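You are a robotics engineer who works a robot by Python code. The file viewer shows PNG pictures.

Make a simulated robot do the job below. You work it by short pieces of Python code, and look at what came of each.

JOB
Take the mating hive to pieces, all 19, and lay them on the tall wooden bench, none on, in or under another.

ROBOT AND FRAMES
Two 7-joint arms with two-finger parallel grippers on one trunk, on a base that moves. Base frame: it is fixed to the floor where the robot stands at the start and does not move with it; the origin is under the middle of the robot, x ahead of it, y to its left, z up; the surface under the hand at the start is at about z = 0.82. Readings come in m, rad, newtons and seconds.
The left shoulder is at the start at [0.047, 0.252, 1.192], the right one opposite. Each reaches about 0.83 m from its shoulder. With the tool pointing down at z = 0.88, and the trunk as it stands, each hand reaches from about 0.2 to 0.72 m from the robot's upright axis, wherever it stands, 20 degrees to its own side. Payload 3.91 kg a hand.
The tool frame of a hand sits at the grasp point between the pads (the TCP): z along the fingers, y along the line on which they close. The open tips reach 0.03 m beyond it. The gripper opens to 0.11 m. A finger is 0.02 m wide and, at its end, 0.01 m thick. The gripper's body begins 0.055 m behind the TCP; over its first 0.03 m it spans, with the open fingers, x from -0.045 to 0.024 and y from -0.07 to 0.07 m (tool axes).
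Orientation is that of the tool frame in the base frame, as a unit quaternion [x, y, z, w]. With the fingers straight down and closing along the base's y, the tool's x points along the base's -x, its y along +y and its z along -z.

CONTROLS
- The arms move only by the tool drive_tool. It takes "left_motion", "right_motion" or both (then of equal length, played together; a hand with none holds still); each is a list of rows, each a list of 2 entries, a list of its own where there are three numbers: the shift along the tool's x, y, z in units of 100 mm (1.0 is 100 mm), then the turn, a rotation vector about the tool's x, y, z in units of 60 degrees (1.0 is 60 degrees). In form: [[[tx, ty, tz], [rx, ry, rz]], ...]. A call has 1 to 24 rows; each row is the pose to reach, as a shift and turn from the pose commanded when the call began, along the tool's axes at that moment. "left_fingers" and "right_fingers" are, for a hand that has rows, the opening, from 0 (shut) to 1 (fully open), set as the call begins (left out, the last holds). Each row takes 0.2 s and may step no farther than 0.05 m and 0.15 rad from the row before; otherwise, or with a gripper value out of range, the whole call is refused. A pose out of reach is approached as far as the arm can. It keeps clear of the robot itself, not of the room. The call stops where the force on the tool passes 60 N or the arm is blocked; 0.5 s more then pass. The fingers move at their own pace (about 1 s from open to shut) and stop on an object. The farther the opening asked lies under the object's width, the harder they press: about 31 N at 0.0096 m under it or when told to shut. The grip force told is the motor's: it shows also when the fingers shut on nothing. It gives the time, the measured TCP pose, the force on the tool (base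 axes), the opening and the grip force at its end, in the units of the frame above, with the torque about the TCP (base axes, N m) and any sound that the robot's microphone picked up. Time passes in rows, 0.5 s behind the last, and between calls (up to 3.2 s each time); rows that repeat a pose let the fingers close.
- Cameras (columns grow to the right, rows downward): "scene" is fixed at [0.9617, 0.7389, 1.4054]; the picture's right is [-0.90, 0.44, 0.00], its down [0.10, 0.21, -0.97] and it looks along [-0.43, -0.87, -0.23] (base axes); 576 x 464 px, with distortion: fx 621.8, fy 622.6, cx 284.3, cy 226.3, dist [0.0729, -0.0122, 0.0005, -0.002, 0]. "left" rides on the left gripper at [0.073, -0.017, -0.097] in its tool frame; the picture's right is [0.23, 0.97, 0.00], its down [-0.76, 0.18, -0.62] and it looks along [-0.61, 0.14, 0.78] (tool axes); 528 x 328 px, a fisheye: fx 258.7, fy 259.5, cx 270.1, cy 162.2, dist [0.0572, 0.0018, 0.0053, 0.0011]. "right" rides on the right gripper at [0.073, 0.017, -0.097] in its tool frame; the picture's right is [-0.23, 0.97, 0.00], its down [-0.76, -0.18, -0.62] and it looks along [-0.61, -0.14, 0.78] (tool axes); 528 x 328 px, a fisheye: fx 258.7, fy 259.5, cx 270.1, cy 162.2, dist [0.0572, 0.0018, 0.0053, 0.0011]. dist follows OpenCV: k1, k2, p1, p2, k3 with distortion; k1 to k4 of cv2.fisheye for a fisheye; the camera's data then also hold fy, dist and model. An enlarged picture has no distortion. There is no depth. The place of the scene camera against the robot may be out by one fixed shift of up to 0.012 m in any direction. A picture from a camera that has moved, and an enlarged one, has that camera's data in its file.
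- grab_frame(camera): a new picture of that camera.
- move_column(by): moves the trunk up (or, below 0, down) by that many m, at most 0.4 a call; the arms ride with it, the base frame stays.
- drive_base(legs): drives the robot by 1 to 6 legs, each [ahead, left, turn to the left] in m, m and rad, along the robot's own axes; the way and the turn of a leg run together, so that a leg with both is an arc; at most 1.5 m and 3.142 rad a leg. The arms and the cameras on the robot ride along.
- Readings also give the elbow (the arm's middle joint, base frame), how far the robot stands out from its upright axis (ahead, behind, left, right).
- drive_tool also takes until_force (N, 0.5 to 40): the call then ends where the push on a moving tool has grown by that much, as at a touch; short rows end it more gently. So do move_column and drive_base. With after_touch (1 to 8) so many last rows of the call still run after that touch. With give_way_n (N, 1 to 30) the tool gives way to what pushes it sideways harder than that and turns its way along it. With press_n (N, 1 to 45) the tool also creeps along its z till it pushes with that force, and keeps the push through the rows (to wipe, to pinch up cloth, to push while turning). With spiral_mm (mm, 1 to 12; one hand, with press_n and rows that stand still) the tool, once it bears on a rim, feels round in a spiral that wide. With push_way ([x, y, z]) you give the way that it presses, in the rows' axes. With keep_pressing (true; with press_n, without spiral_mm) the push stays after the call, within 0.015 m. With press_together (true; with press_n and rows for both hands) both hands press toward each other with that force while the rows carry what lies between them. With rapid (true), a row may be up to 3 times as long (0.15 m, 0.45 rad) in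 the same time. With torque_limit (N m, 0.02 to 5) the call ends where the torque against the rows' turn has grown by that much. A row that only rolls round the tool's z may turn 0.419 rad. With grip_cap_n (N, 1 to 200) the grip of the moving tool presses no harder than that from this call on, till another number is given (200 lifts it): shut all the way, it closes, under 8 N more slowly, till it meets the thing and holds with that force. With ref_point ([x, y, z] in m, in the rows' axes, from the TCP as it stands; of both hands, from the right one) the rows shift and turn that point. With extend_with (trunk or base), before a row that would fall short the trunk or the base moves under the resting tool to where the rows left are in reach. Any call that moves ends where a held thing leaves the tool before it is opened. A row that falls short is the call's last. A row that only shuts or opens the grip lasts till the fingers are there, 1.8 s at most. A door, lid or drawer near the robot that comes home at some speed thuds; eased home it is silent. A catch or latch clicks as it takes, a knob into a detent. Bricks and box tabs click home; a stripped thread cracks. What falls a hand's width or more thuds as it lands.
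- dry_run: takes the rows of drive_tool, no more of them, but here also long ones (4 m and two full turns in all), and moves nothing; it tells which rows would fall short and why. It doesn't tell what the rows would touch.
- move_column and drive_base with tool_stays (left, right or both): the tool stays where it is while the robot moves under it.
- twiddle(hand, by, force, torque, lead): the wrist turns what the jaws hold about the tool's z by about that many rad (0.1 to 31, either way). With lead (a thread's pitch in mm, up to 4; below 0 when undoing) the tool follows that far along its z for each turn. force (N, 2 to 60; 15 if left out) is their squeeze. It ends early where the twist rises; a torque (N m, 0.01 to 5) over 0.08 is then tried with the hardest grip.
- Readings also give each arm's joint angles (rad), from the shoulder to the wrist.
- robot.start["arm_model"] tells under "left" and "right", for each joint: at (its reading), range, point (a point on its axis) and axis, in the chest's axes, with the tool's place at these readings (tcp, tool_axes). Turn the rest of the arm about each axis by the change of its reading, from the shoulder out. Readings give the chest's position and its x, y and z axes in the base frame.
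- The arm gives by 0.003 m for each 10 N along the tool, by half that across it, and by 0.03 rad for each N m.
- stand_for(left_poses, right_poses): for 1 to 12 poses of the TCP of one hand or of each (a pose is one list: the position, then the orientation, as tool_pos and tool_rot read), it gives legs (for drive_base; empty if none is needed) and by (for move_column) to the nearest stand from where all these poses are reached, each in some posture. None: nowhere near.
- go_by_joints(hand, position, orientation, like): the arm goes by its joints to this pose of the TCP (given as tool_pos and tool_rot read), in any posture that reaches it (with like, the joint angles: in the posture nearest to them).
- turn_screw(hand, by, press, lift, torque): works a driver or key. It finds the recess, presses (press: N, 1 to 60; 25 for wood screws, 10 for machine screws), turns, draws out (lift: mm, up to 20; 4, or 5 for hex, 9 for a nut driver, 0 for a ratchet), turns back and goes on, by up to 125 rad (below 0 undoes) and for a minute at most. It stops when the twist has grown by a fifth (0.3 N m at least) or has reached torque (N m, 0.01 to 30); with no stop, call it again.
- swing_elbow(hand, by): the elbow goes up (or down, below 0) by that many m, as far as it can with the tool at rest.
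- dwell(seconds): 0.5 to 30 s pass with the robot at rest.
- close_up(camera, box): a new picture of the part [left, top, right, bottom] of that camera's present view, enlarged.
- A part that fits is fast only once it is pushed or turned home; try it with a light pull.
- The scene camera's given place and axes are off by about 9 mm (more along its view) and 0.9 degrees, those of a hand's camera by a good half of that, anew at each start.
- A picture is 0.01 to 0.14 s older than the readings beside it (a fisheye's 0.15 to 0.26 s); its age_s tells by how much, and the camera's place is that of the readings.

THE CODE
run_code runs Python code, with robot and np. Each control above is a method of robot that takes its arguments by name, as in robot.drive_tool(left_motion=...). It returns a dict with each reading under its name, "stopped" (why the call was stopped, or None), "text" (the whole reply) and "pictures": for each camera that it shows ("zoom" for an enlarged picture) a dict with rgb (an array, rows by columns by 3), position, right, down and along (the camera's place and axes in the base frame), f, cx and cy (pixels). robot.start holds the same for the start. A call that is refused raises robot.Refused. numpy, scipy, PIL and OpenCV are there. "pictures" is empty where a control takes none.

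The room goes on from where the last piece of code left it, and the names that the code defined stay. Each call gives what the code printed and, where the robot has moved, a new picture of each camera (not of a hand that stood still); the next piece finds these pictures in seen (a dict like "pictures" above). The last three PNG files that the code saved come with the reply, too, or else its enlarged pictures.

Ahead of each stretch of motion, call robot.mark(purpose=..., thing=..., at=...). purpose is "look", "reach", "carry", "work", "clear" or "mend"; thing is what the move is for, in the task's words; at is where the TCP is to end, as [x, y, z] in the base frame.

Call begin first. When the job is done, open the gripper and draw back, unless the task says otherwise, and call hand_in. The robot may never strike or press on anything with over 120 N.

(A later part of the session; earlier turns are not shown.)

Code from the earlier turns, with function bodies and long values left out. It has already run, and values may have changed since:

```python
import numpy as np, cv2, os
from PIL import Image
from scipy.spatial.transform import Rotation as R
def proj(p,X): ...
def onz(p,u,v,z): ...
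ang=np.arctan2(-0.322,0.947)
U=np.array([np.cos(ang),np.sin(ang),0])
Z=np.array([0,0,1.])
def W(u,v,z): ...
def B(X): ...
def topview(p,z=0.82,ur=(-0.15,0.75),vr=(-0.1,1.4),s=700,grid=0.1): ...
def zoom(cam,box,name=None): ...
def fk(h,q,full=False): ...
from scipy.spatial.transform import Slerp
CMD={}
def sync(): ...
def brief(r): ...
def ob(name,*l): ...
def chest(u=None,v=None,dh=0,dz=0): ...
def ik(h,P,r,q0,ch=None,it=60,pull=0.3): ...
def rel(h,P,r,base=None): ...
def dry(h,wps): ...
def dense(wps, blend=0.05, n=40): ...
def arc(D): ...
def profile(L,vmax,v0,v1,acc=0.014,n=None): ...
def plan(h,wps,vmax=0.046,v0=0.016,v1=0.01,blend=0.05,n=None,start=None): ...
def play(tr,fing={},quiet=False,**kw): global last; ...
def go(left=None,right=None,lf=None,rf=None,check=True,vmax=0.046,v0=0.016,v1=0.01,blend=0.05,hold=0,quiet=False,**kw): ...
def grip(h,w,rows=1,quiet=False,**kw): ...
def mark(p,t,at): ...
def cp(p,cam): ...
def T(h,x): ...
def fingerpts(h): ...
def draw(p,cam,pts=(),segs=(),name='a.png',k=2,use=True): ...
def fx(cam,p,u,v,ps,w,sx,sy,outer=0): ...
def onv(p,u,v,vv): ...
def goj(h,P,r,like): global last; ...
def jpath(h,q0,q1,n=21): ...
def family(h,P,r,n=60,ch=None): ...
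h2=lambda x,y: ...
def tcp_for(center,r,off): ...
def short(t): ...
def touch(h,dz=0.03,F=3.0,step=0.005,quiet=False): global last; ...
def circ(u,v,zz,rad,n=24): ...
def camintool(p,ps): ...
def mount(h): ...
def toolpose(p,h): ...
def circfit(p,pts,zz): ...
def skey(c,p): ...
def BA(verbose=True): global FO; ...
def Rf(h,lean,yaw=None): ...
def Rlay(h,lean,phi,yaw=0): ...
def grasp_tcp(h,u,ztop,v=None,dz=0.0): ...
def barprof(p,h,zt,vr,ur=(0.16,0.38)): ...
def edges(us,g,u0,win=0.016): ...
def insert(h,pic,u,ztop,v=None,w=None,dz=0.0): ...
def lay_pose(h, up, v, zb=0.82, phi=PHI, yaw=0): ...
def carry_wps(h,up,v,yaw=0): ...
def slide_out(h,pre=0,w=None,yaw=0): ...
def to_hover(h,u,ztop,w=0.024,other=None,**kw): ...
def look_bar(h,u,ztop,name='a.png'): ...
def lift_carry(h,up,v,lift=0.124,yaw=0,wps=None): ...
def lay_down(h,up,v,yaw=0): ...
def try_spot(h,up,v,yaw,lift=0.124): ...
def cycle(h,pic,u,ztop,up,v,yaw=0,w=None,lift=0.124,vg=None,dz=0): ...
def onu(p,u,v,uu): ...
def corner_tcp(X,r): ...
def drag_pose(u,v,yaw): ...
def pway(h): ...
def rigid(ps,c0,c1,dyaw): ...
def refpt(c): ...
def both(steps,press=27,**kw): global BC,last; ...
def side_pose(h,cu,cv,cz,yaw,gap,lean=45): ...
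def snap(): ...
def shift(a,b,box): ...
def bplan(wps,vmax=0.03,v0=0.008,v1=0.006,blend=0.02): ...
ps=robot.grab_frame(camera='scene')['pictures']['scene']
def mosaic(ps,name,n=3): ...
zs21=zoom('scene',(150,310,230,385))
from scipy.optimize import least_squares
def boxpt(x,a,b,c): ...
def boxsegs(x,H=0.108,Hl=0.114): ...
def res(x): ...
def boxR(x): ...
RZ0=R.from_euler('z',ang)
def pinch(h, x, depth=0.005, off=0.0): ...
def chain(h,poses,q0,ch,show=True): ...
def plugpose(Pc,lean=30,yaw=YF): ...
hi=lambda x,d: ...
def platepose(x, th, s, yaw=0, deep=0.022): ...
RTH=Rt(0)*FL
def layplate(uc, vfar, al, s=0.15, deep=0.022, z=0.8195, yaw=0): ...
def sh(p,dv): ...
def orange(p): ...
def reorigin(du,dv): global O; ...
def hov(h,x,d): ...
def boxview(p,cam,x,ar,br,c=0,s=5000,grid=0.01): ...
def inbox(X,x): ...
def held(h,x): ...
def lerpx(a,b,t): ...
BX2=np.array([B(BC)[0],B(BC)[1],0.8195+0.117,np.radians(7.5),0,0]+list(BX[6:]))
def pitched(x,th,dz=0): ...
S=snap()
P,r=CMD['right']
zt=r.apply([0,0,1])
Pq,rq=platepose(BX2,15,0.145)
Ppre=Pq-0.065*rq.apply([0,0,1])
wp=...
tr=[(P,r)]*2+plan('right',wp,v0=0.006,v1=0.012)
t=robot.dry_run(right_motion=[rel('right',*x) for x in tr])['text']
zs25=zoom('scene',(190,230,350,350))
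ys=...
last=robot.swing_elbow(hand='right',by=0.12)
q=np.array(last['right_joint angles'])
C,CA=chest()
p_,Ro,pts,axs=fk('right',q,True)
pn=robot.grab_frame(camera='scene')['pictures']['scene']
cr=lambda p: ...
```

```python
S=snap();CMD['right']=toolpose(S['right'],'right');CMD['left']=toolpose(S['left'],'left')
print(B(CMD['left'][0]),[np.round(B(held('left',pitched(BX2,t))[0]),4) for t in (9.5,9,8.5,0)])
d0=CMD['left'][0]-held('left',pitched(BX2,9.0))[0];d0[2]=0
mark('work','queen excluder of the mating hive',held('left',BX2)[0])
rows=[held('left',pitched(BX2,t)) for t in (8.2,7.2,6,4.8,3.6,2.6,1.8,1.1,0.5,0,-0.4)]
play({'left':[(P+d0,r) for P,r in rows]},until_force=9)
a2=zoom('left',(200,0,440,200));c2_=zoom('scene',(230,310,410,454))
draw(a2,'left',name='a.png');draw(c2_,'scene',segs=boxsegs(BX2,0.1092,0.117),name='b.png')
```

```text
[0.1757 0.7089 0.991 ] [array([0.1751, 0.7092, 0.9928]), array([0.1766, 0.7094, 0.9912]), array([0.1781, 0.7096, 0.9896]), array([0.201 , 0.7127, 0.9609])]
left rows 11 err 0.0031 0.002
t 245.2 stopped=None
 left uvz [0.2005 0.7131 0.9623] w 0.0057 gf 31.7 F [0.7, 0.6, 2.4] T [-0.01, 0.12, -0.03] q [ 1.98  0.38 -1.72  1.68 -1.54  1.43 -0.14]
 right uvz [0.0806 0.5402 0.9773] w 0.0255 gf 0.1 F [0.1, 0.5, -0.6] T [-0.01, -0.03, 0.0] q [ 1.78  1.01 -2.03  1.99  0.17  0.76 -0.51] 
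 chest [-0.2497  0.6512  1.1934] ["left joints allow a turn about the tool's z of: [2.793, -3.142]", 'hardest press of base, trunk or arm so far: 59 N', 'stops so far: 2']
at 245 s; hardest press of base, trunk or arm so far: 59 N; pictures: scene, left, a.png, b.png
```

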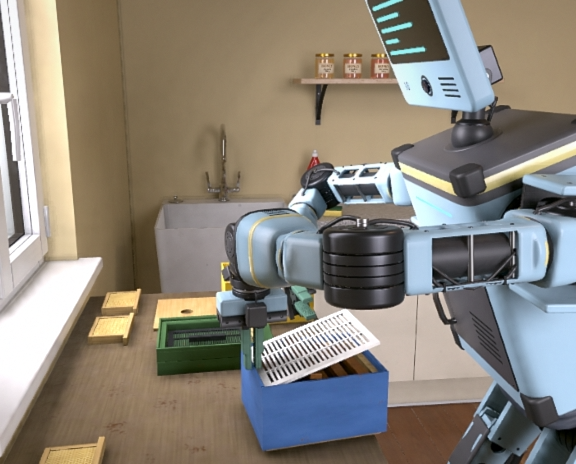

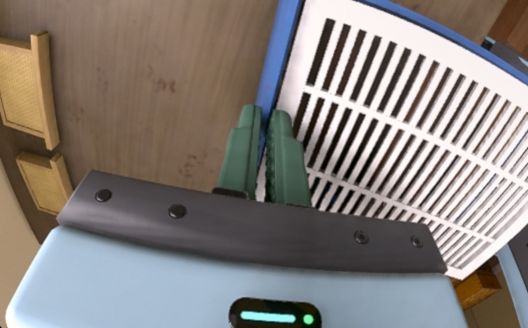

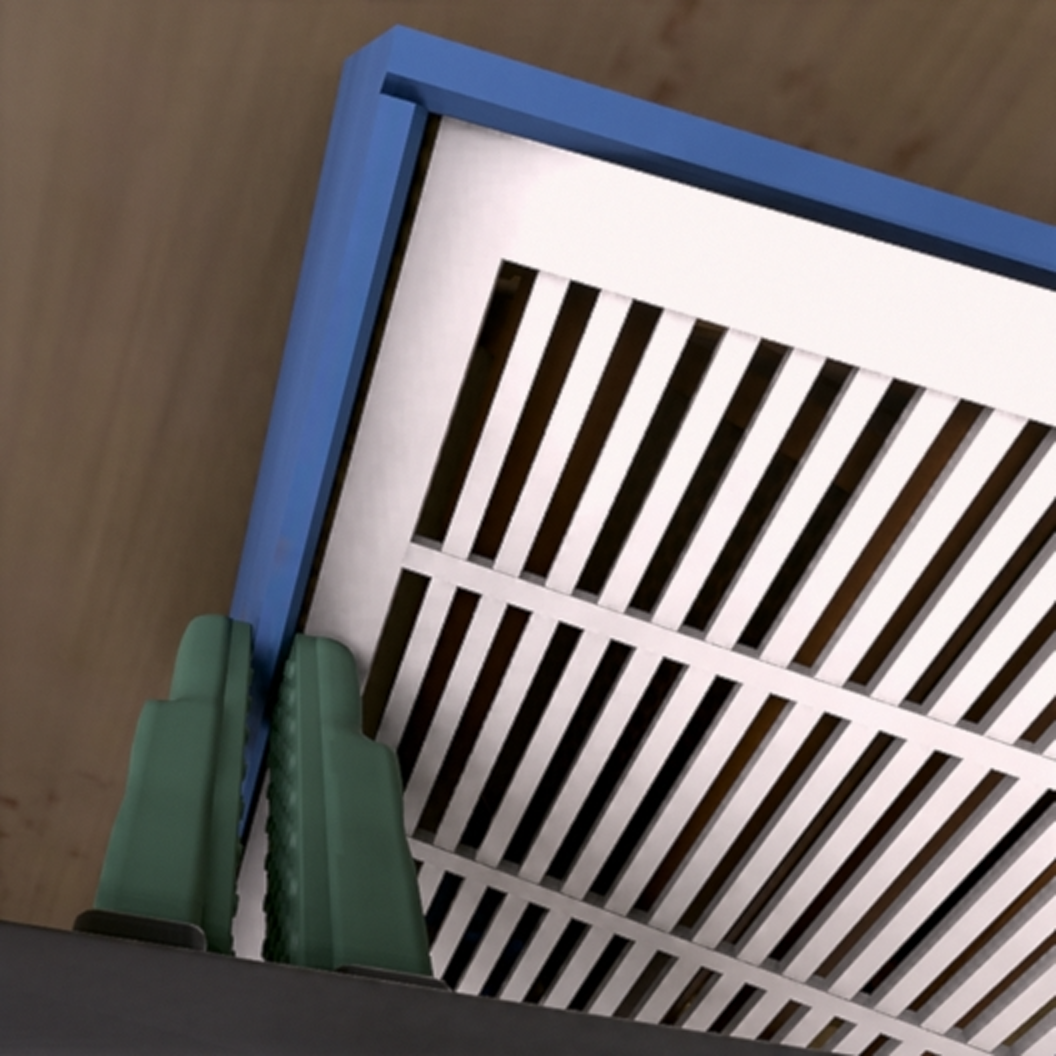

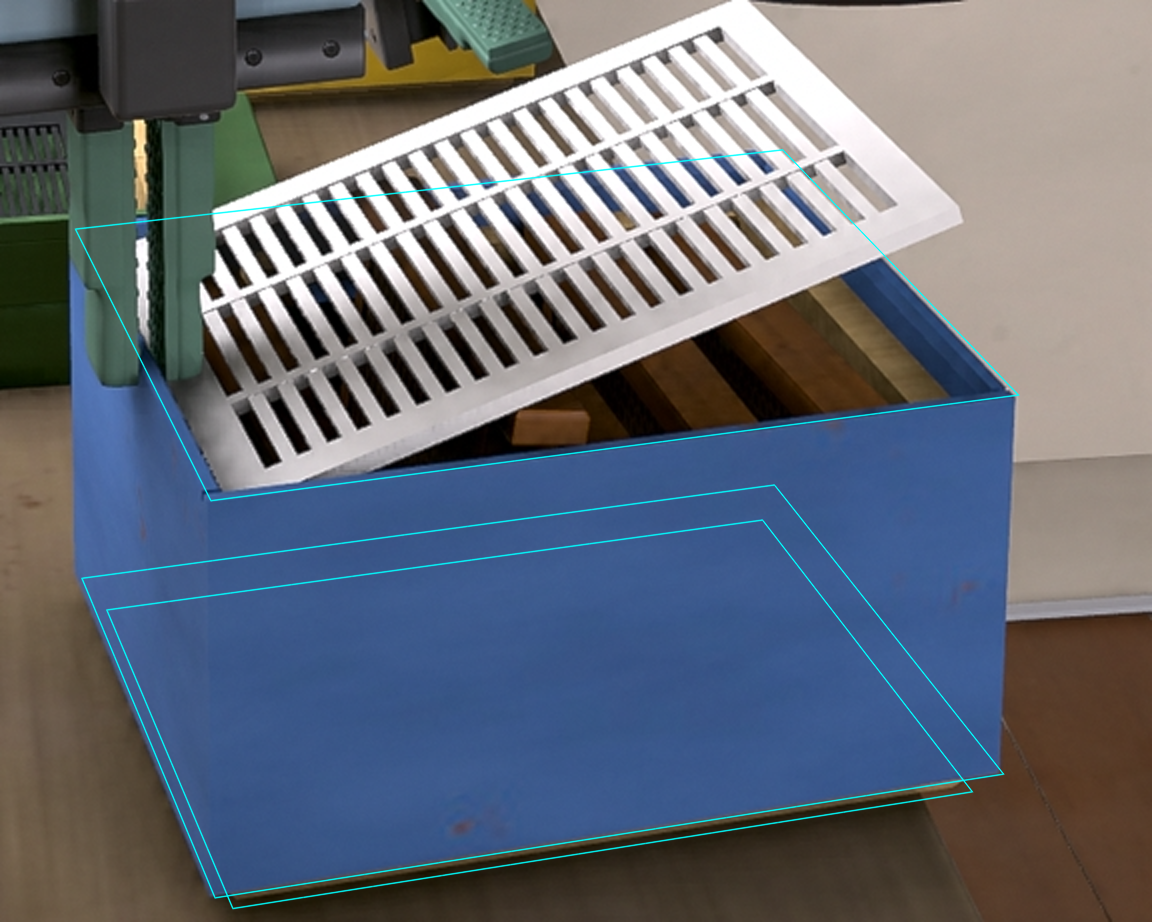

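```python
zrp=zoom('right',(150,0,400,250));c3_=zoom('scene',(230,295,410,439));zlp=zoom('left',(330,60,528,300))
def plate_pt(x,th,s,b,c,da=0,dz=0):
    Q=boxR(x)*R.from_euler('y',th,degrees=True);return boxpt(x,0.1005+da,0,-0.0115+dz)+Q.apply([-s,b,c])
def platesegs(x,th,**k):
    o=[]
    for c in (0,0.005):
        cc=[plate_pt(x,th,s,b,c,**k) for s,b in ((0,.079),(0.202,.079),(0.202,-.079),(0,-.079))];o+=[(cc[i],cc[(i+1)%4]) for i in range(4)]
    return o
draw(zrp,'right',segs=platesegs(BX2,15)+boxsegs(BX2)[:4],name='a.png');draw(c3_,'scene',segs=platesegs(BX2,15),name='b.png');draw(zlp,'left',segs=platesegs(BX2,15),name='c.png')
```

```text
at 245 s; hardest press of base, trunk or arm so far: 59 N; pictures: a.png, b.png, c.png
```

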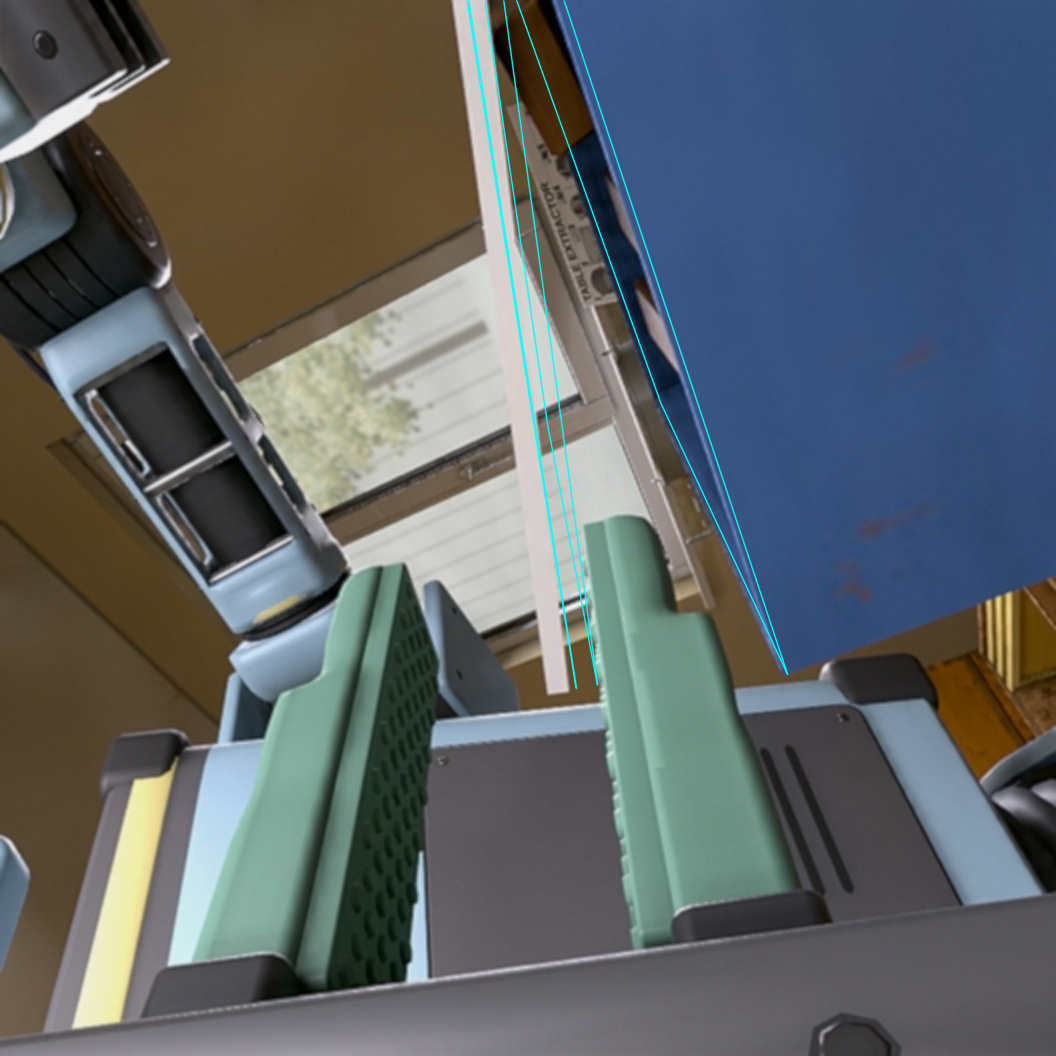

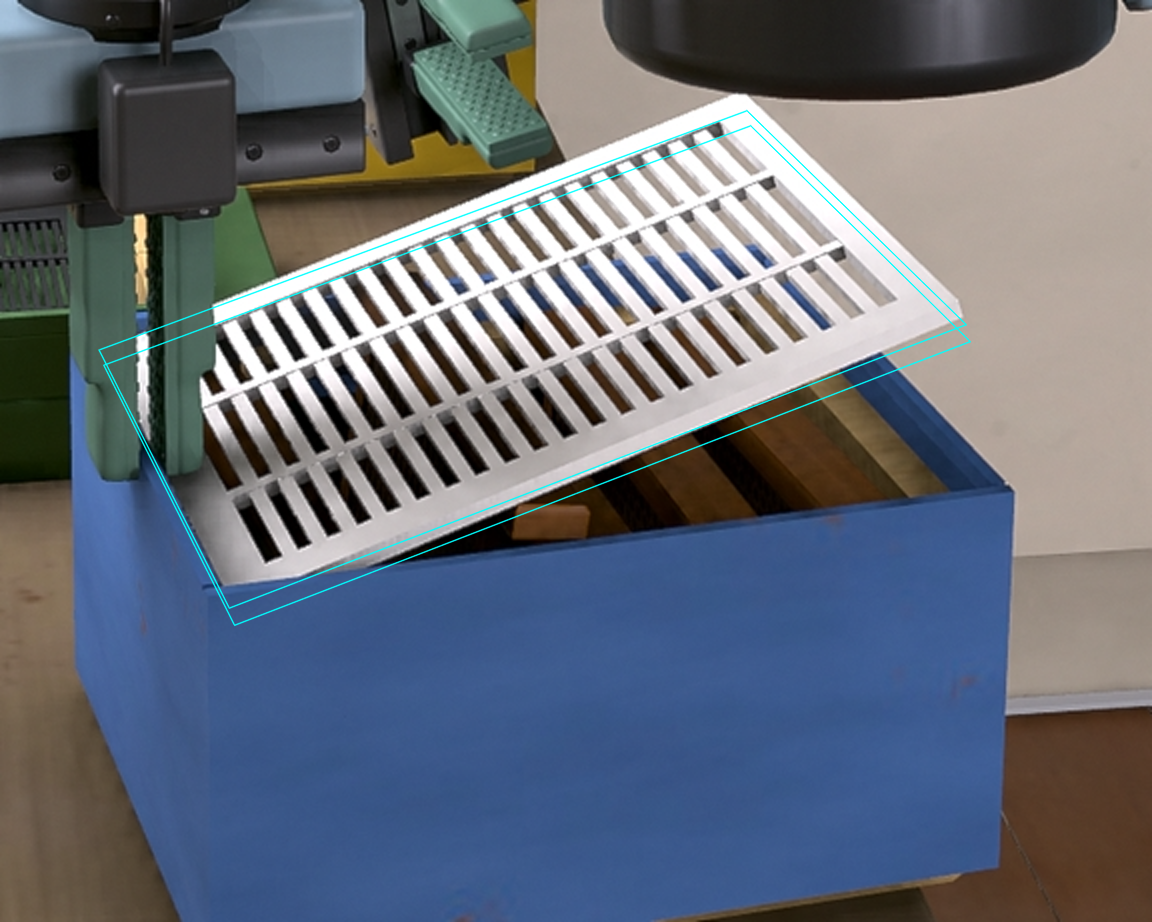

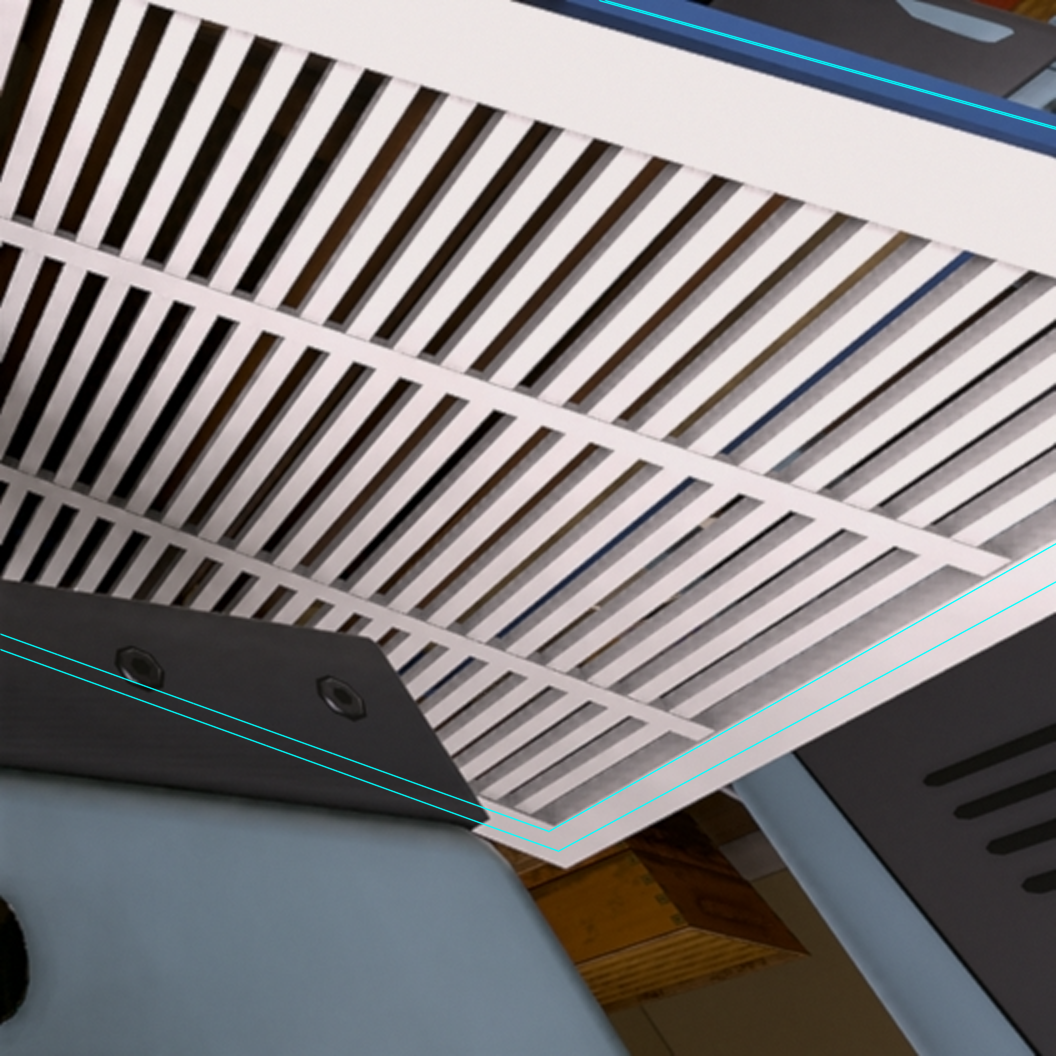

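```python
Rq=cp(zrp,'right');Sq=cp(c3_,'scene');Lq=cp(zlp,'left');La2=cp(a2,'left')
def PL(y,s,b,c): # y: back-edge bottom middle (u,v,z), yaw, pitch, roll, L, half width
    return W(*y[:3])+(R.from_euler('z',ang+y[3])*R.from_euler('y',y[4])*R.from_euler('x',y[5])).apply([-s,b,c])
def linedist(q,A,Bp,pt):
    a,b=proj(q,[A,Bp]);d=(b-a)/np.linalg.norm(b-a);e=np.array(pt)-a;return d[0]*e[1]-d[1]*e[0]
def resp(y):
    Lp,w=y[6],y[7];o=[]
    for q,pt,px,wt in ((Rq,(Lp,-w,.005),(548,694),1),(Rq,(Lp,-w,0),(569,692),1),(Sq,(Lp,-w,.005),(742,94),.4),(Sq,(Lp,w,.005),(958,300),.4),(Sq,(Lp,w,0),(962,317),.4),(Lq,(Lp,w,.005),(567,868),.5),(La2,(0,-w,.005),(441,117),.5)):
        o+=list(wt*(proj(q,PL(y,*pt))[0]-h2(*px)))
    o+=[linedist(Rq,PL(y,0.09,-w,.005),PL(y,Lp,-w,.005),h2(455,0)),0.4*linedist(Sq,PL(y,0.03,w,0),PL(y,Lp,w,0),h2(372,566)),0.4*linedist(Sq,PL(y,0.03,-w,.005),PL(y,Lp,-w,.005),h2(216,303)),0.5*linedist(La2,PL(y,0,-w,.005),PL(y,0,w,.005),h2(310,622))]
    return o
y0=list(B(plate_pt(BX2,15,0,0,0)))+[BX2[3],np.radians(16),0,0.202,0.079]
sol=least_squares(resp,y0);PY=sol.x;print(np.round(PY,4),np.degrees(PY[3:6]),np.round(sol.fun,1))
RPl=R.from_euler('z',ang+PY[3])*R.from_euler('y',PY[4])*R.from_euler('x',PY[5])
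SG_=0.14;DEEP=0.026
rq=RPl*RZ0.inv()*R.from_rotvec(np.pi/2*U)*RTH
Pq=PL(PY,SG_,-PY[7]+DEEP,0.0025)-0.03*rq.apply([0,0,1]);print('grip tcp',B(Pq),'now',B(CMD['right'][0]),np.degrees((rq.inv()*CMD['right'][1]).as_rotvec()))
print('underside over rim at s-0.01',B(PL(PY,SG_-0.01,-PY[7],0))[2]-0.9375)
def armpts(h,q,ch=None):
    C,CA=ch or chest();p_,Ro,pts,axs=fk(h,q,True);return B(C+pts@CA.T)
def boxdist(p,lo,hi_): return np.linalg.norm(np.maximum(0,np.maximum(np.array(lo)-p,p-np.array(hi_))),axis=-1)
OBS={'yellow':((0.014,0.10,0.82),(0.233,0.275,0.937)),'roof':((0.02,0.986,0.82),(0.228,1.235,0.90)),'floor':((0.16,0.32,0.82),(0.378,0.497,0.879))}
def clear(h,q,ch=None):
    a=armpts(h,q,ch);seg=np.r_[np.linspace(a[3],a[5],15),np.linspace(a[5],a[6],3)]
    return {k:round(float(boxdist(seg,*o).min()),3) for k,o in OBS.items()}
print('at the bump',clear('right',[0.93,0.976,-0.969,1.986,-0.574,0.866,0.15]),'now',clear('right',last['right_joint angles']))
q,e,m,el=ik('right',Pq,rq,last['right_joint angles'],pull=0);print(q,e,clear('right',q))
q,e,m,el=ik('right',Pq,rq,[0.93,0.976,-0.969,1.986,-0.574,0.866,0.15],pull=0);print('low elbow',q,e,clear('right',q))
```

```text
[ 0.1928  0.7124  0.9247  0.1348  0.2964 -0.0086  0.2002  0.0778] [ 7.7259 16.9814 -0.4908] [ 0.1 -1.4  0.1 -1.7  0.6 -0.5  1.3  0.7  1.4  0.6  2.6  0.9  0.3 -1.5 -0.5 -1.3 -0.7  0.1]
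grip tcp [0.0721 0.6136 0.9687] now [0.082  0.5402 0.9767] [-1.7477 -0.7399 -5.2842]
underside over rim at s-0.01 0.02581000906527342
at the bump {'yellow': 0.058, 'roof': 0.585, 'floor': 0.115} now {'yellow': 0.083, 'roof': 0.585, 'floor': 0.117}
[ 1.6699  0.8435 -1.9491  2.0079  0.3067  0.5783 -0.55  ] 4.221832240750492e-16 {'yellow': 0.101, 'roof': 0.511, 'floor': 0.11}
low elbow [ 0.9769  0.8183 -1.0889  2.0081 -0.6796  0.6783  0.2969] 5.466482214325624e-16 {'yellow': 0.049, 'roof': 0.511, 'floor': 0.11}
at 245 s; hardest press of base, trunk or arm so far: 59 N; pictures: none, as the robot has not moved
```

```python
zt=rq.apply([0,0,1]);CMD['right']=toolpose(zrp,'right')
mark('reach','queen excluder of the mating hive',Pq)
ok=play({'right':[(Pq-0.056*zt+0.003*Z,R.from_quat(Slerp([0,1],R.concatenate([CMD['right'][1],rq]))(0.6).as_quat())),(Pq-0.036*zt,rq),(Pq-0.018*zt,rq),(Pq-0.006*zt,rq),(Pq,rq)]})
print(B(last['right_elbow']),clear('right',last['right_joint angles']))
zg=zoom('right',(190,40,350,200),'a.png')
```

```text
right rows 5 err 0.0018 0.005
t 246.7 stopped=None
 left uvz [0.2005 0.7131 0.9623] w 0.0057 gf 31.3 F [1.1, -0.1, 3.3] T [0.09, 0.11, 0.0] q [ 1.97  0.38 -1.73  1.67 -1.54  1.43 -0.15]
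 right uvz [0.0706 0.6141 0.9679] w 0.0255 gf 0.2 F [0.4, 0.4, 0.1] T [0.0, -0.01, -0.03] q [ 1.65  0.84 -1.95  2.    0.3   0.58 -0.56] 
 chest [-0.2495  0.6511  1.1962] ["right joints allow a turn about the tool's z of: [4.014, -3.665]", 'hardest press of base, trunk or arm so far: 59 N', 'stops so far: 2']
[-0.0032  0.1685  1.1101] {'yellow': 0.1, 'roof': 0.511, 'floor': 0.109}
at 247 s; hardest press of base, trunk or arm so far: 59 N; pictures: scene, right, a.png
```

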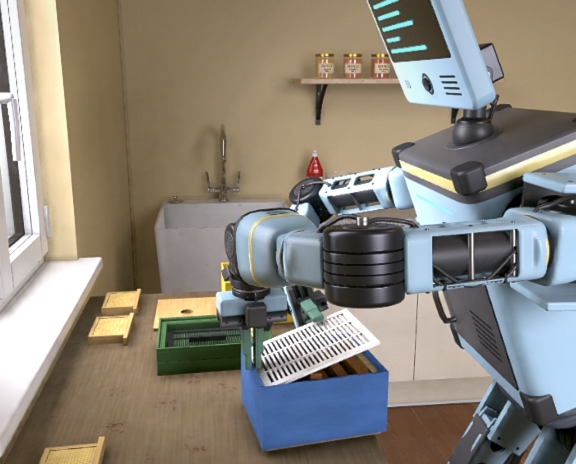

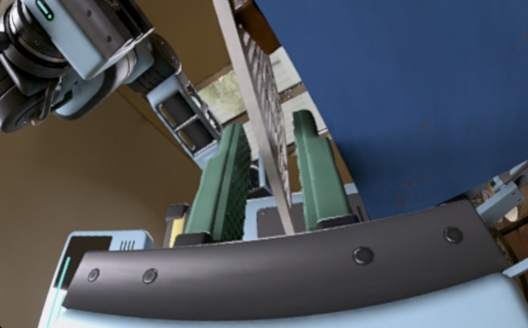

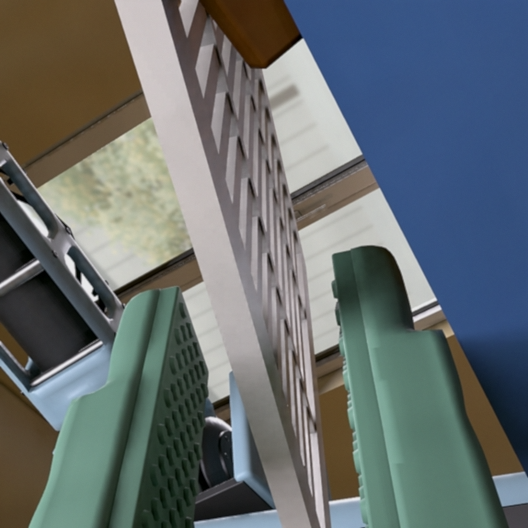

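```python
grip('right',0)
if 0.003<last['right_width']<0.008:
    P,r=CMD['left']=toolpose(robot.grab_frame(camera='left')['pictures']['left'],'left')
    wp=[(P+0.05*Z,r,0.03),(W(0.15,0.86,1.05),Rf('left',25,7.5))]
    tr=[(P,r),(P+0.001*Z,r)]+plan('left',wp,v0=0.006,v1=0.015,start=(P+0.001*Z,r))
    t=robot.dry_run(left_motion=[rel('left',*x) for x in tr])['text'];print(len(tr),t)
    mark('clear','blue box of the mating hive',wp[-1][0])
    if 'every row' in t: play({'left':tr},{'left':0.014})
```

```text
right rows 1 err 0.0008 0.005
t 247.4 stopped=None
 left uvz [0.2005 0.7131 0.9623] w 0.0057 gf 31.0 F [0.6, 0.2, 4.0] T [0.0, 0.11, -0.01] q [ 1.97  0.38 -1.73  1.67 -1.54  1.43 -0.15]
 right uvz [0.0716 0.6129 0.9685] w 0.0044 gf 31.2 F [0.4, -0.9, 2.8] T [0.1, 0.0, -0.02] q [ 1.65  0.84 -1.94  2.    0.31  0.59 -0.56] 
 chest [-0.2494  0.651   1.1962] ["right joints allow a turn about the tool's z of: [4.014, -3.665]", 'hardest press of base, trunk or arm so far: 59 N', 'stops so far: 2']
10 every row is in reach
left rows 10 err 0.0044 0.006
t 250.1 stopped=None
 left uvz [0.1499 0.859  1.0457] w 0.0137 gf 0.1 F [0.1, -0.3, -0.3] T [0.0, -0.02, 0.01] q [ 1.97  1.09 -1.51  2.1  -1.33  1.24 -0.44]
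 right uvz [0.0714 0.6129 0.9682] w 0.0043 gf 30.8 F [0.3, -1.0, 0.6] T [0.12, -0.09, -0.02] q [ 1.65  0.84 -1.94  2.    0.3   0.58 -0.56] 
 chest [-0.2484  0.6512  1.1953] ["left joints allow a turn about the tool's z of: [2.443, -3.491]", 'hardest press of base, trunk or arm so far: 59 N', 'stops so far: 2']
at 250 s; hardest press of base, trunk or arm so far: 59 N; pictures: scene, right, left
```

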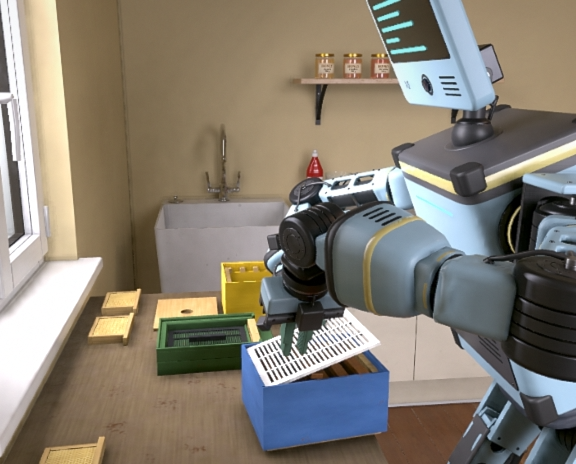

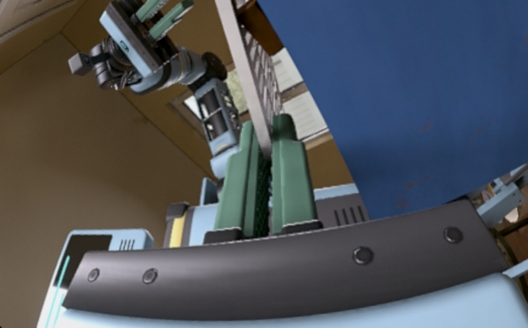

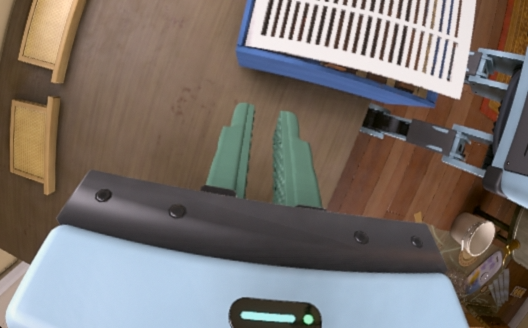

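```python
CMD['right']=toolpose(robot.grab_frame(camera='right')['pictures']['right'],'right');P,r=CMD['right']
GP=(RPl.inv().apply(P-PL(PY,0,0,0)),RPl.inv()*r);print(GP[0],np.round(GP[1].as_matrix(),2))
LP,WP=0.202,0.078
def plate_tool(far,al,yaw=0):
    # far = middle of the far (left) lower edge; slope al
    Q=RZ0*R.from_euler('z',yaw,degrees=True)*R.from_euler('x',-al,degrees=True)
    return far+Q.apply(GP[0]-[-LP/2,WP,0]),Q*GP[1]
UC,VF=0.331,0.77
wp=[(P+0.022*Z,r,0.012),plate_tool(W(0.12,0.775,0.992),2,6)+(0.04,),plate_tool(W(UC+0.004,VF+0.005,0.965),12)+(0.05,),plate_tool(W(UC,VF,0.828),35)]
tr=plan('right',wp,v0=0.006,v1=0.008)
q=np.array(last['right_joint angles'])
for X in tr:
    q,e,m,el=ik('right',*X,q,it=12,pull=0);print(np.round(B(X[0]),3),'%.3f %.2f'%(e,m),clear('right',q))
print(robot.dry_run(right_motion=[rel('right',*x) for x in tr])['text'])
```

```text
[-0.1402 -0.0816  0.0022] [[ 1.    0.   -0.  ]
 [ 0.    0.01  1.  ]
 [ 0.   -1.    0.01]]
[0.072 0.614 0.974] 0.000 0.50 {'yellow': 0.104, 'roof': 0.511, 'floor': 0.113}
[0.074 0.614 0.991] 0.000 0.47 {'yellow': 0.115, 'roof': 0.514, 'floor': 0.127}
[0.082 0.613 0.994] 0.000 0.48 {'yellow': 0.118, 'roof': 0.516, 'floor': 0.129}
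[0.097 0.613 0.998] 0.000 0.51 {'yellow': 0.123, 'roof': 0.517, 'floor': 0.131}
[0.138 0.614 1.   ] 0.000 0.62 {'yellow': 0.133, 'roof': 0.518, 'floor': 0.13}
[0.18  0.615 1.   ] 0.000 0.66 {'yellow': 0.144, 'roof': 0.517, 'floor': 0.134}
[0.222 0.617 1.   ] 0.000 0.64 {'yellow': 0.154, 'roof': 0.517, 'floor': 0.139}
[0.264 0.619 0.999] 0.000 0.61 {'yellow': 0.166, 'roof': 0.517, 'floor': 0.144}
[0.293 0.624 0.982] 0.000 0.54 {'yellow': 0.18, 'roof': 0.51, 'floor': 0.142}
[0.294 0.631 0.957] 0.000 0.45 {'yellow': 0.191, 'roof': 0.496, 'floor': 0.134}
[0.293 0.636 0.938] 0.000 0.38 {'yellow': 0.201, 'roof': 0.483, 'floor': 0.128}
[0.292 0.639 0.926] 0.000 0.34 {'yellow': 0.208, 'roof': 0.475, 'floor': 0.124}
[0.292 0.641 0.921] 0.000 0.32 {'yellow': 0.211, 'roof': 0.472, 'floor': 0.123}
every row is in reach
at 250 s; hardest press of base, trunk or arm so far: 59 N; pictures: scene
```

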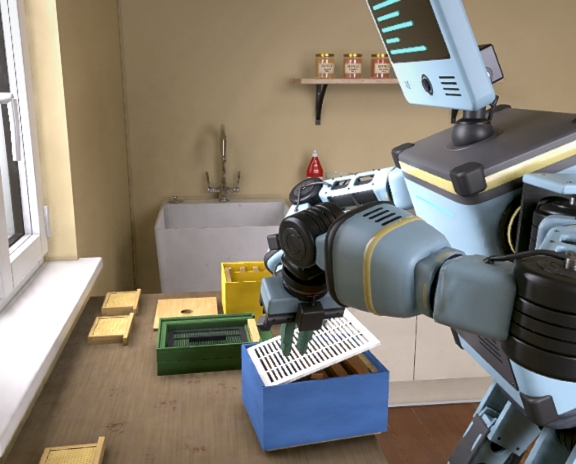

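```python
mark('carry','queen excluder of the mating hive',wp[-1][0])
play({'right':tr});print(clear('right',last['right_joint angles']))
z_=zoom('scene',(130,290,350,464))
P,r=CMD['right']
def plate_from_tool(P,r):
    Q=r*GP[1].inv();return [P+Q.apply(np.array([-s,b,0])-GP[0]) for s,b in ((0,WP),(LP,WP),(LP,-WP),(0,-WP))]
cc=plate_from_tool(P,r);print(np.round(B(cc),3))
draw(z_,'scene',segs=[(cc[i],cc[(i+1)%4]) for i in range(4)],name='a.png')
```

```text
right rows 13 err 0.0018 0.011
t 253.2 stopped=None
 left uvz [0.1504 0.859  1.0454] w 0.0137 gf 0.1 F [-0.5, 0.5, -0.2] T [0.0, 0.02, -0.01] q [ 1.97  1.08 -1.52  2.09 -1.33  1.24 -0.44]
 right uvz [0.2933 0.6398 0.922 ] w 0.0038 gf 31.1 F [-0.5, 0.1, -0.3] T [-0.02, 0.04, 0.0] q [ 2.    0.32 -2.24  1.24  0.05  0.63 -0.19] 
 chest [-0.2488  0.6512  1.1966] ["right joints allow a turn about the tool's z of: [3.491, -3.491]", 'hardest press of base, trunk or arm so far: 59 N', 'stops so far: 2']
{'yellow': 0.213, 'roof': 0.472, 'floor': 0.124}
[[0.432 0.77  0.828]
 [0.23  0.77  0.828]
 [0.23  0.642 0.917]
 [0.432 0.642 0.917]]
at 253 s; hardest press of base, trunk or arm so far: 59 N; pictures: scene, right, a.png
```

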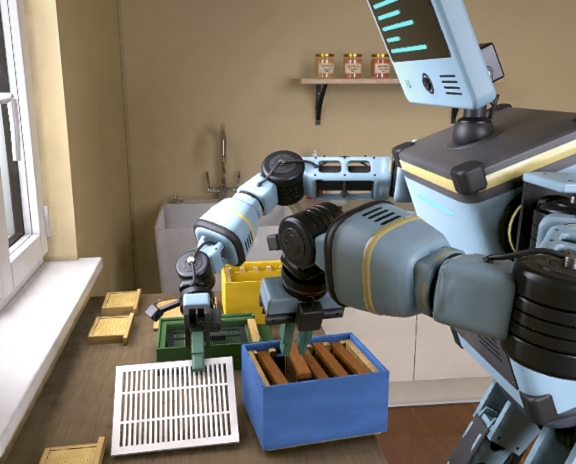

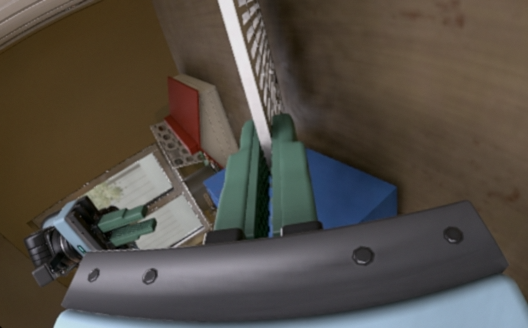

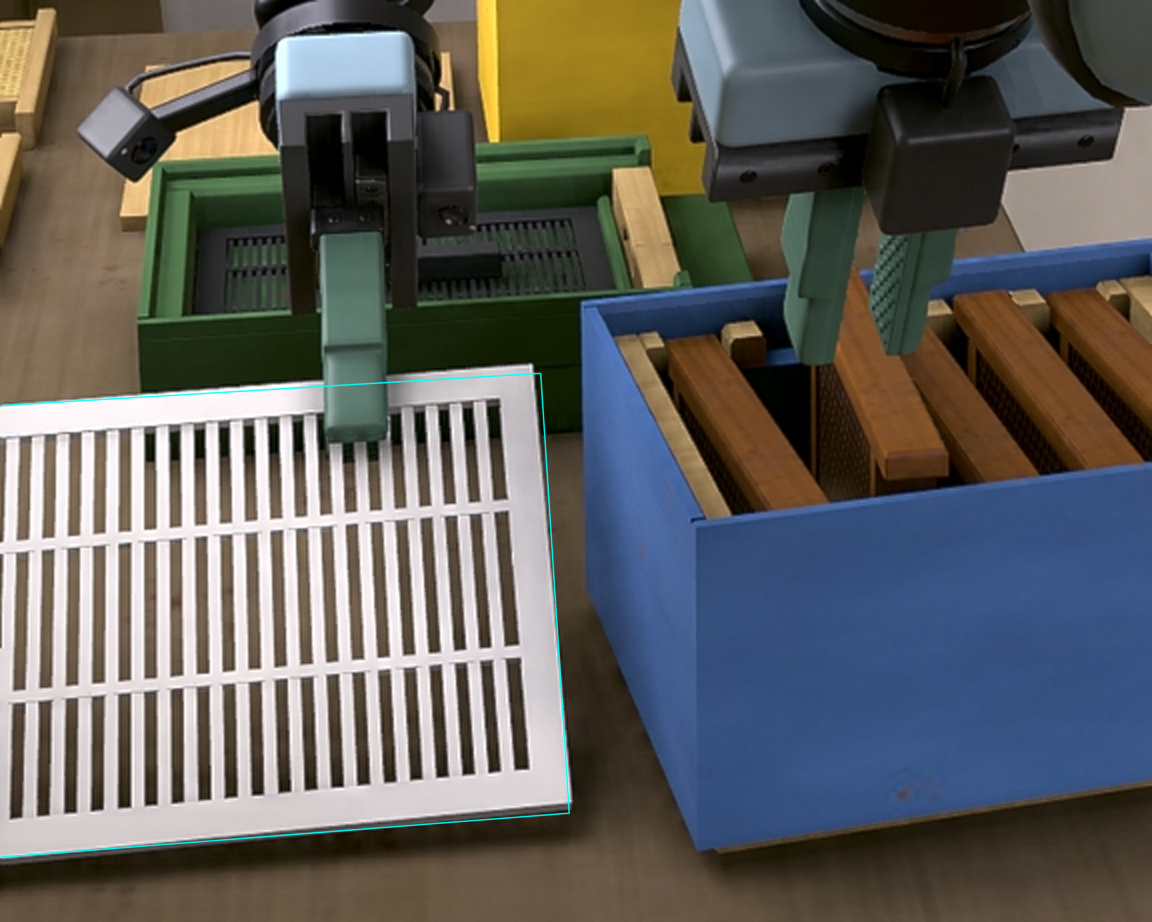

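```python
P0,r=CMD['right']
play({'right':[(P0-d*Z,r) for d in (0.003,0.006,0.008,0.010,0.012)]},until_force=2,quiet=True)
pic=robot.grab_frame(camera='right')['pictures']['right'];P,r=CMD['right']=toolpose(pic,'right')
print('down by',P0[2]-P[2],last['right_ft_torque'],np.round(B(plate_from_tool(P,r)),4))
def lowfinger(u,v,z,beta,w=0.1):
    rr=plate_tool(W(0,0,0),beta)[1];zt=rr.apply([0,0,1]);y=rr.apply([0,1,0]);nl=y if y[2]<0 else -y
    return W(u,v,z)-0.03*zt-w/2*nl,rr
ug=B(P)[0];zt=r.apply([0,0,1]);y=r.apply([0,1,0]);nl=y if y[2]<0 else -y
print('lower pad tip once open',B(P+0.03*zt+0.05*nl))
rows=[(P,r)]*5+[lowfinger(ug,0.6335,0.849,37),lowfinger(ug,0.631,0.84,40),lowfinger(ug,0.629,0.833,43),lowfinger(ug,0.6275,0.829,45),lowfinger(ug,0.623,0.8285,45),lowfinger(ug,0.617,0.8285,45),lowfinger(ug,0.610,0.8285,45),lowfinger(ug,0.601,0.833,45),lowfinger(ug,0.588,0.852,45)]
print(np.round([B(x[0]) for x in rows[4:]],3));print(robot.dry_run(right_motion=[rel('right',*x) for x in rows])['text'])
```

```text
right rows 5 err 0.0031 0.007
t 254.7 stopped=stopped in row 5 (right hand): the force on the tool changed by as much as was asked; the commanded pose now lies on the row's line, as far along as the tool got
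 left uvz [0.1502 0.8591 1.0454] w 0.0137 gf 0.1 F [-0.5, 1.0, 0.4] T [-0.03, 0.01, -0.01] q [ 1.97  1.08 -1.52  2.09 -1.33  1.24 -0.44]
 right uvz [0.2924 0.6405 0.9124] w 0.0038 gf 31.1 F [0.1, 0.2, -1.0] T [0.03, -0.07, 0.01] q [ 1.98  0.32 -2.23  1.23  0.04  0.63 -0.21] 
 chest [-0.249   0.6513  1.1966] ["right joints allow a turn about the tool's z of: [3.491, -3.316]", 'hardest press of base, trunk or arm so far: 59 N', 'stops so far: 2', "stopped in row 5 (right hand): the force on the tool changed by as much as was asked; the commanded pose now lies on the row's line, as far along as the tool got"]
down by 0.008574674631009471 [0.03, -0.07, 0.01] [[0.4322 0.7698 0.8197]
 [0.2302 0.7697 0.8185]
 [0.2297 0.6422 0.9085]
 [0.4317 0.6424 0.9097]]
lower pad tip once open [0.2919 0.6367 0.8546]
[[0.291 0.641 0.913]
 [0.291 0.639 0.907]
 [0.291 0.64  0.898]
 [0.291 0.641 0.89 ]
 [0.291 0.641 0.886]
 [0.291 0.637 0.885]
 [0.291 0.631 0.885]
 [0.291 0.624 0.885]
 [0.291 0.615 0.89 ]
 [0.291 0.602 0.909]]
every row is in reach
at 255 s; hardest press of base, trunk or arm so far: 59 N; pictures: scene, right
```

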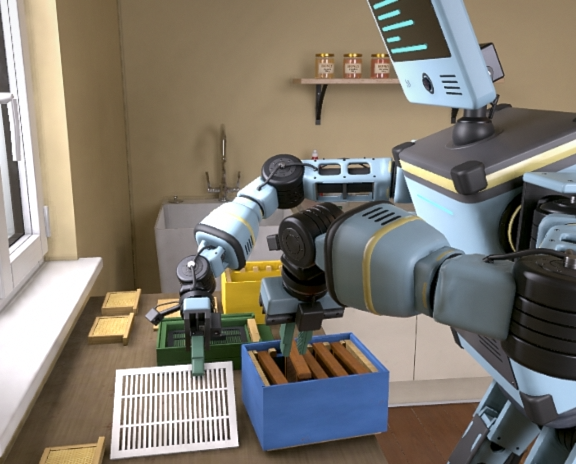

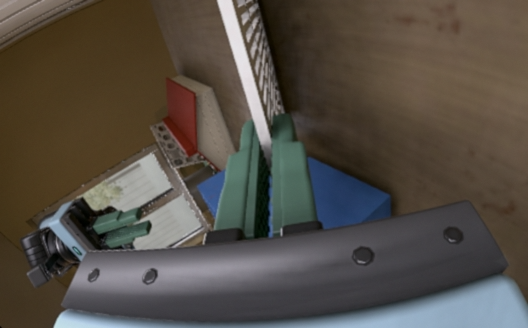

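```python
mark('clear','queen excluder of the mating hive',rows[-1][0])
play({'right':rows},{'right':0.1})
z_=zoom('scene',(90,290,310,464));draw(z_,'scene',name='a.png')
```

```text
right rows 14 err 0.0013 0.010
t 259.0 stopped=None
 left uvz [0.1509 0.8584 1.0475] w 0.0137 gf 0.1 F [-0.4, -0.4, -0.8] T [0.03, 0.0, -0.03] q [ 1.97  1.08 -1.52  2.09 -1.33  1.24 -0.44]
 right uvz [0.2905 0.602  0.9078] w 0.0999 gf 0.0 F [-0.6, -0.2, 0.5] T [-0.03, -0.04, 0.0] q [ 2.05  0.36 -2.28  1.29 -0.21  0.64  0.03] 
 chest [-0.2486  0.6515  1.1964] ["right joints allow a turn about the tool's z of: [3.316, -3.491]", 'hardest press of base, trunk or arm so far: 59 N', 'stops so far: 2']
at 259 s; hardest press of base, trunk or arm so far: 59 N; pictures: scene, right, a.png
```

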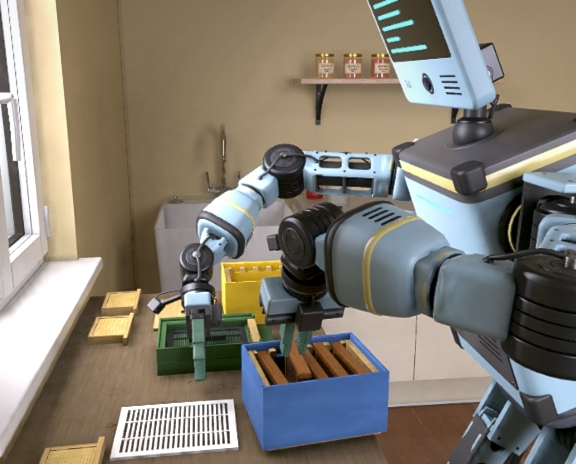

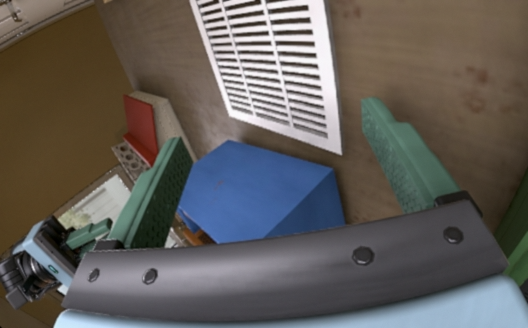

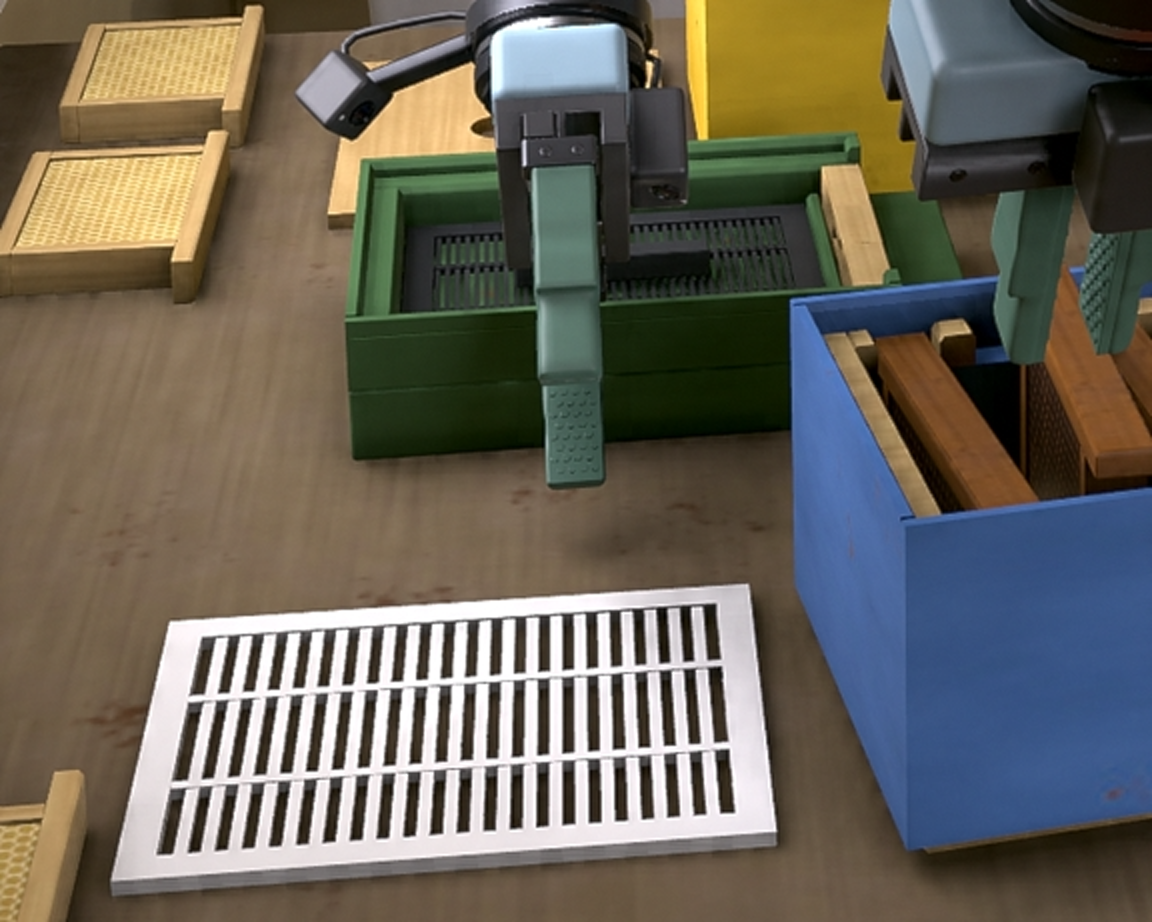

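```python
q=cp(z_,'scene')
print('excluder',[np.round(B(onz(q,*h2(*a),0.8245))[:2],3) for a in ((170,621),(749,585),(776,831),(111,882))])
print('floor rim',[np.round(B(onz(q,*h2(*a),0.8785))[:2],3) for a in ((346,318),(359,159),(858,134))])
print('insert',[np.round(B(onz(q,*h2(*a),0.8515))[:2],3) for a in ((405,226),(803,205))])
print('frames back row',[np.round(B(onz(q,*h2(*a),0.8385))[:2],3) for a in ((192,262),(227,131),(52,772),(84,770))])
q2=cp(zs21,'scene');print('rib back end',[np.round(B(onz(q2,*h2(*a),z))[:2],4) for a,z in (((566,396),0.8515),((566,338),0.862),((561,313),0.862))])
print('rib front end',[np.round(B(onz(q,*h2(*a),z))[:2],4) for a,z in (((710,275),0.8515),((710,251),0.862),((708,239),0.862))])
pn=robot.grab_frame(camera='scene')['pictures']['scene']
Image.fromarray(topview(cp(pn,'scene'),z=0.8195,ur=(-0.05,0.65),vr=(-0.05,1.0),s=1000,grid=0.05)).save('a.png')
zl10=zoom('left',(215,0,475,150));draw(zl10,'left',segs=boxsegs(BX2)[:4],name='b.png')
zs26=zoom('scene',(235,315,395,400));draw(zs26,'scene',segs=boxsegs(BX2)[:4],name='c.png')
```

```text
excluder [array([0.432, 0.617]), array([0.231, 0.619]), array([0.231, 0.775]), array([0.432, 0.774])]
floor rim [array([0.377, 0.49 ]), array([0.382, 0.323]), array([0.165, 0.323])]
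insert [array([0.363, 0.335]), array([0.191, 0.335])]
frames back row [array([0.454, 0.331]), array([0.454, 0.174]), array([0.455, 0.733]), array([0.445, 0.733])]
rib back end [array([0.3138, 0.407 ]), array([0.3134, 0.4059]), array([0.3145, 0.3946])]
rib front end [array([0.2344, 0.406 ]), array([0.2342, 0.4055]), array([0.2345, 0.3927])]
at 259 s; hardest press of base, trunk or arm so far: 59 N; pictures: a.png, b.png, c.png
```

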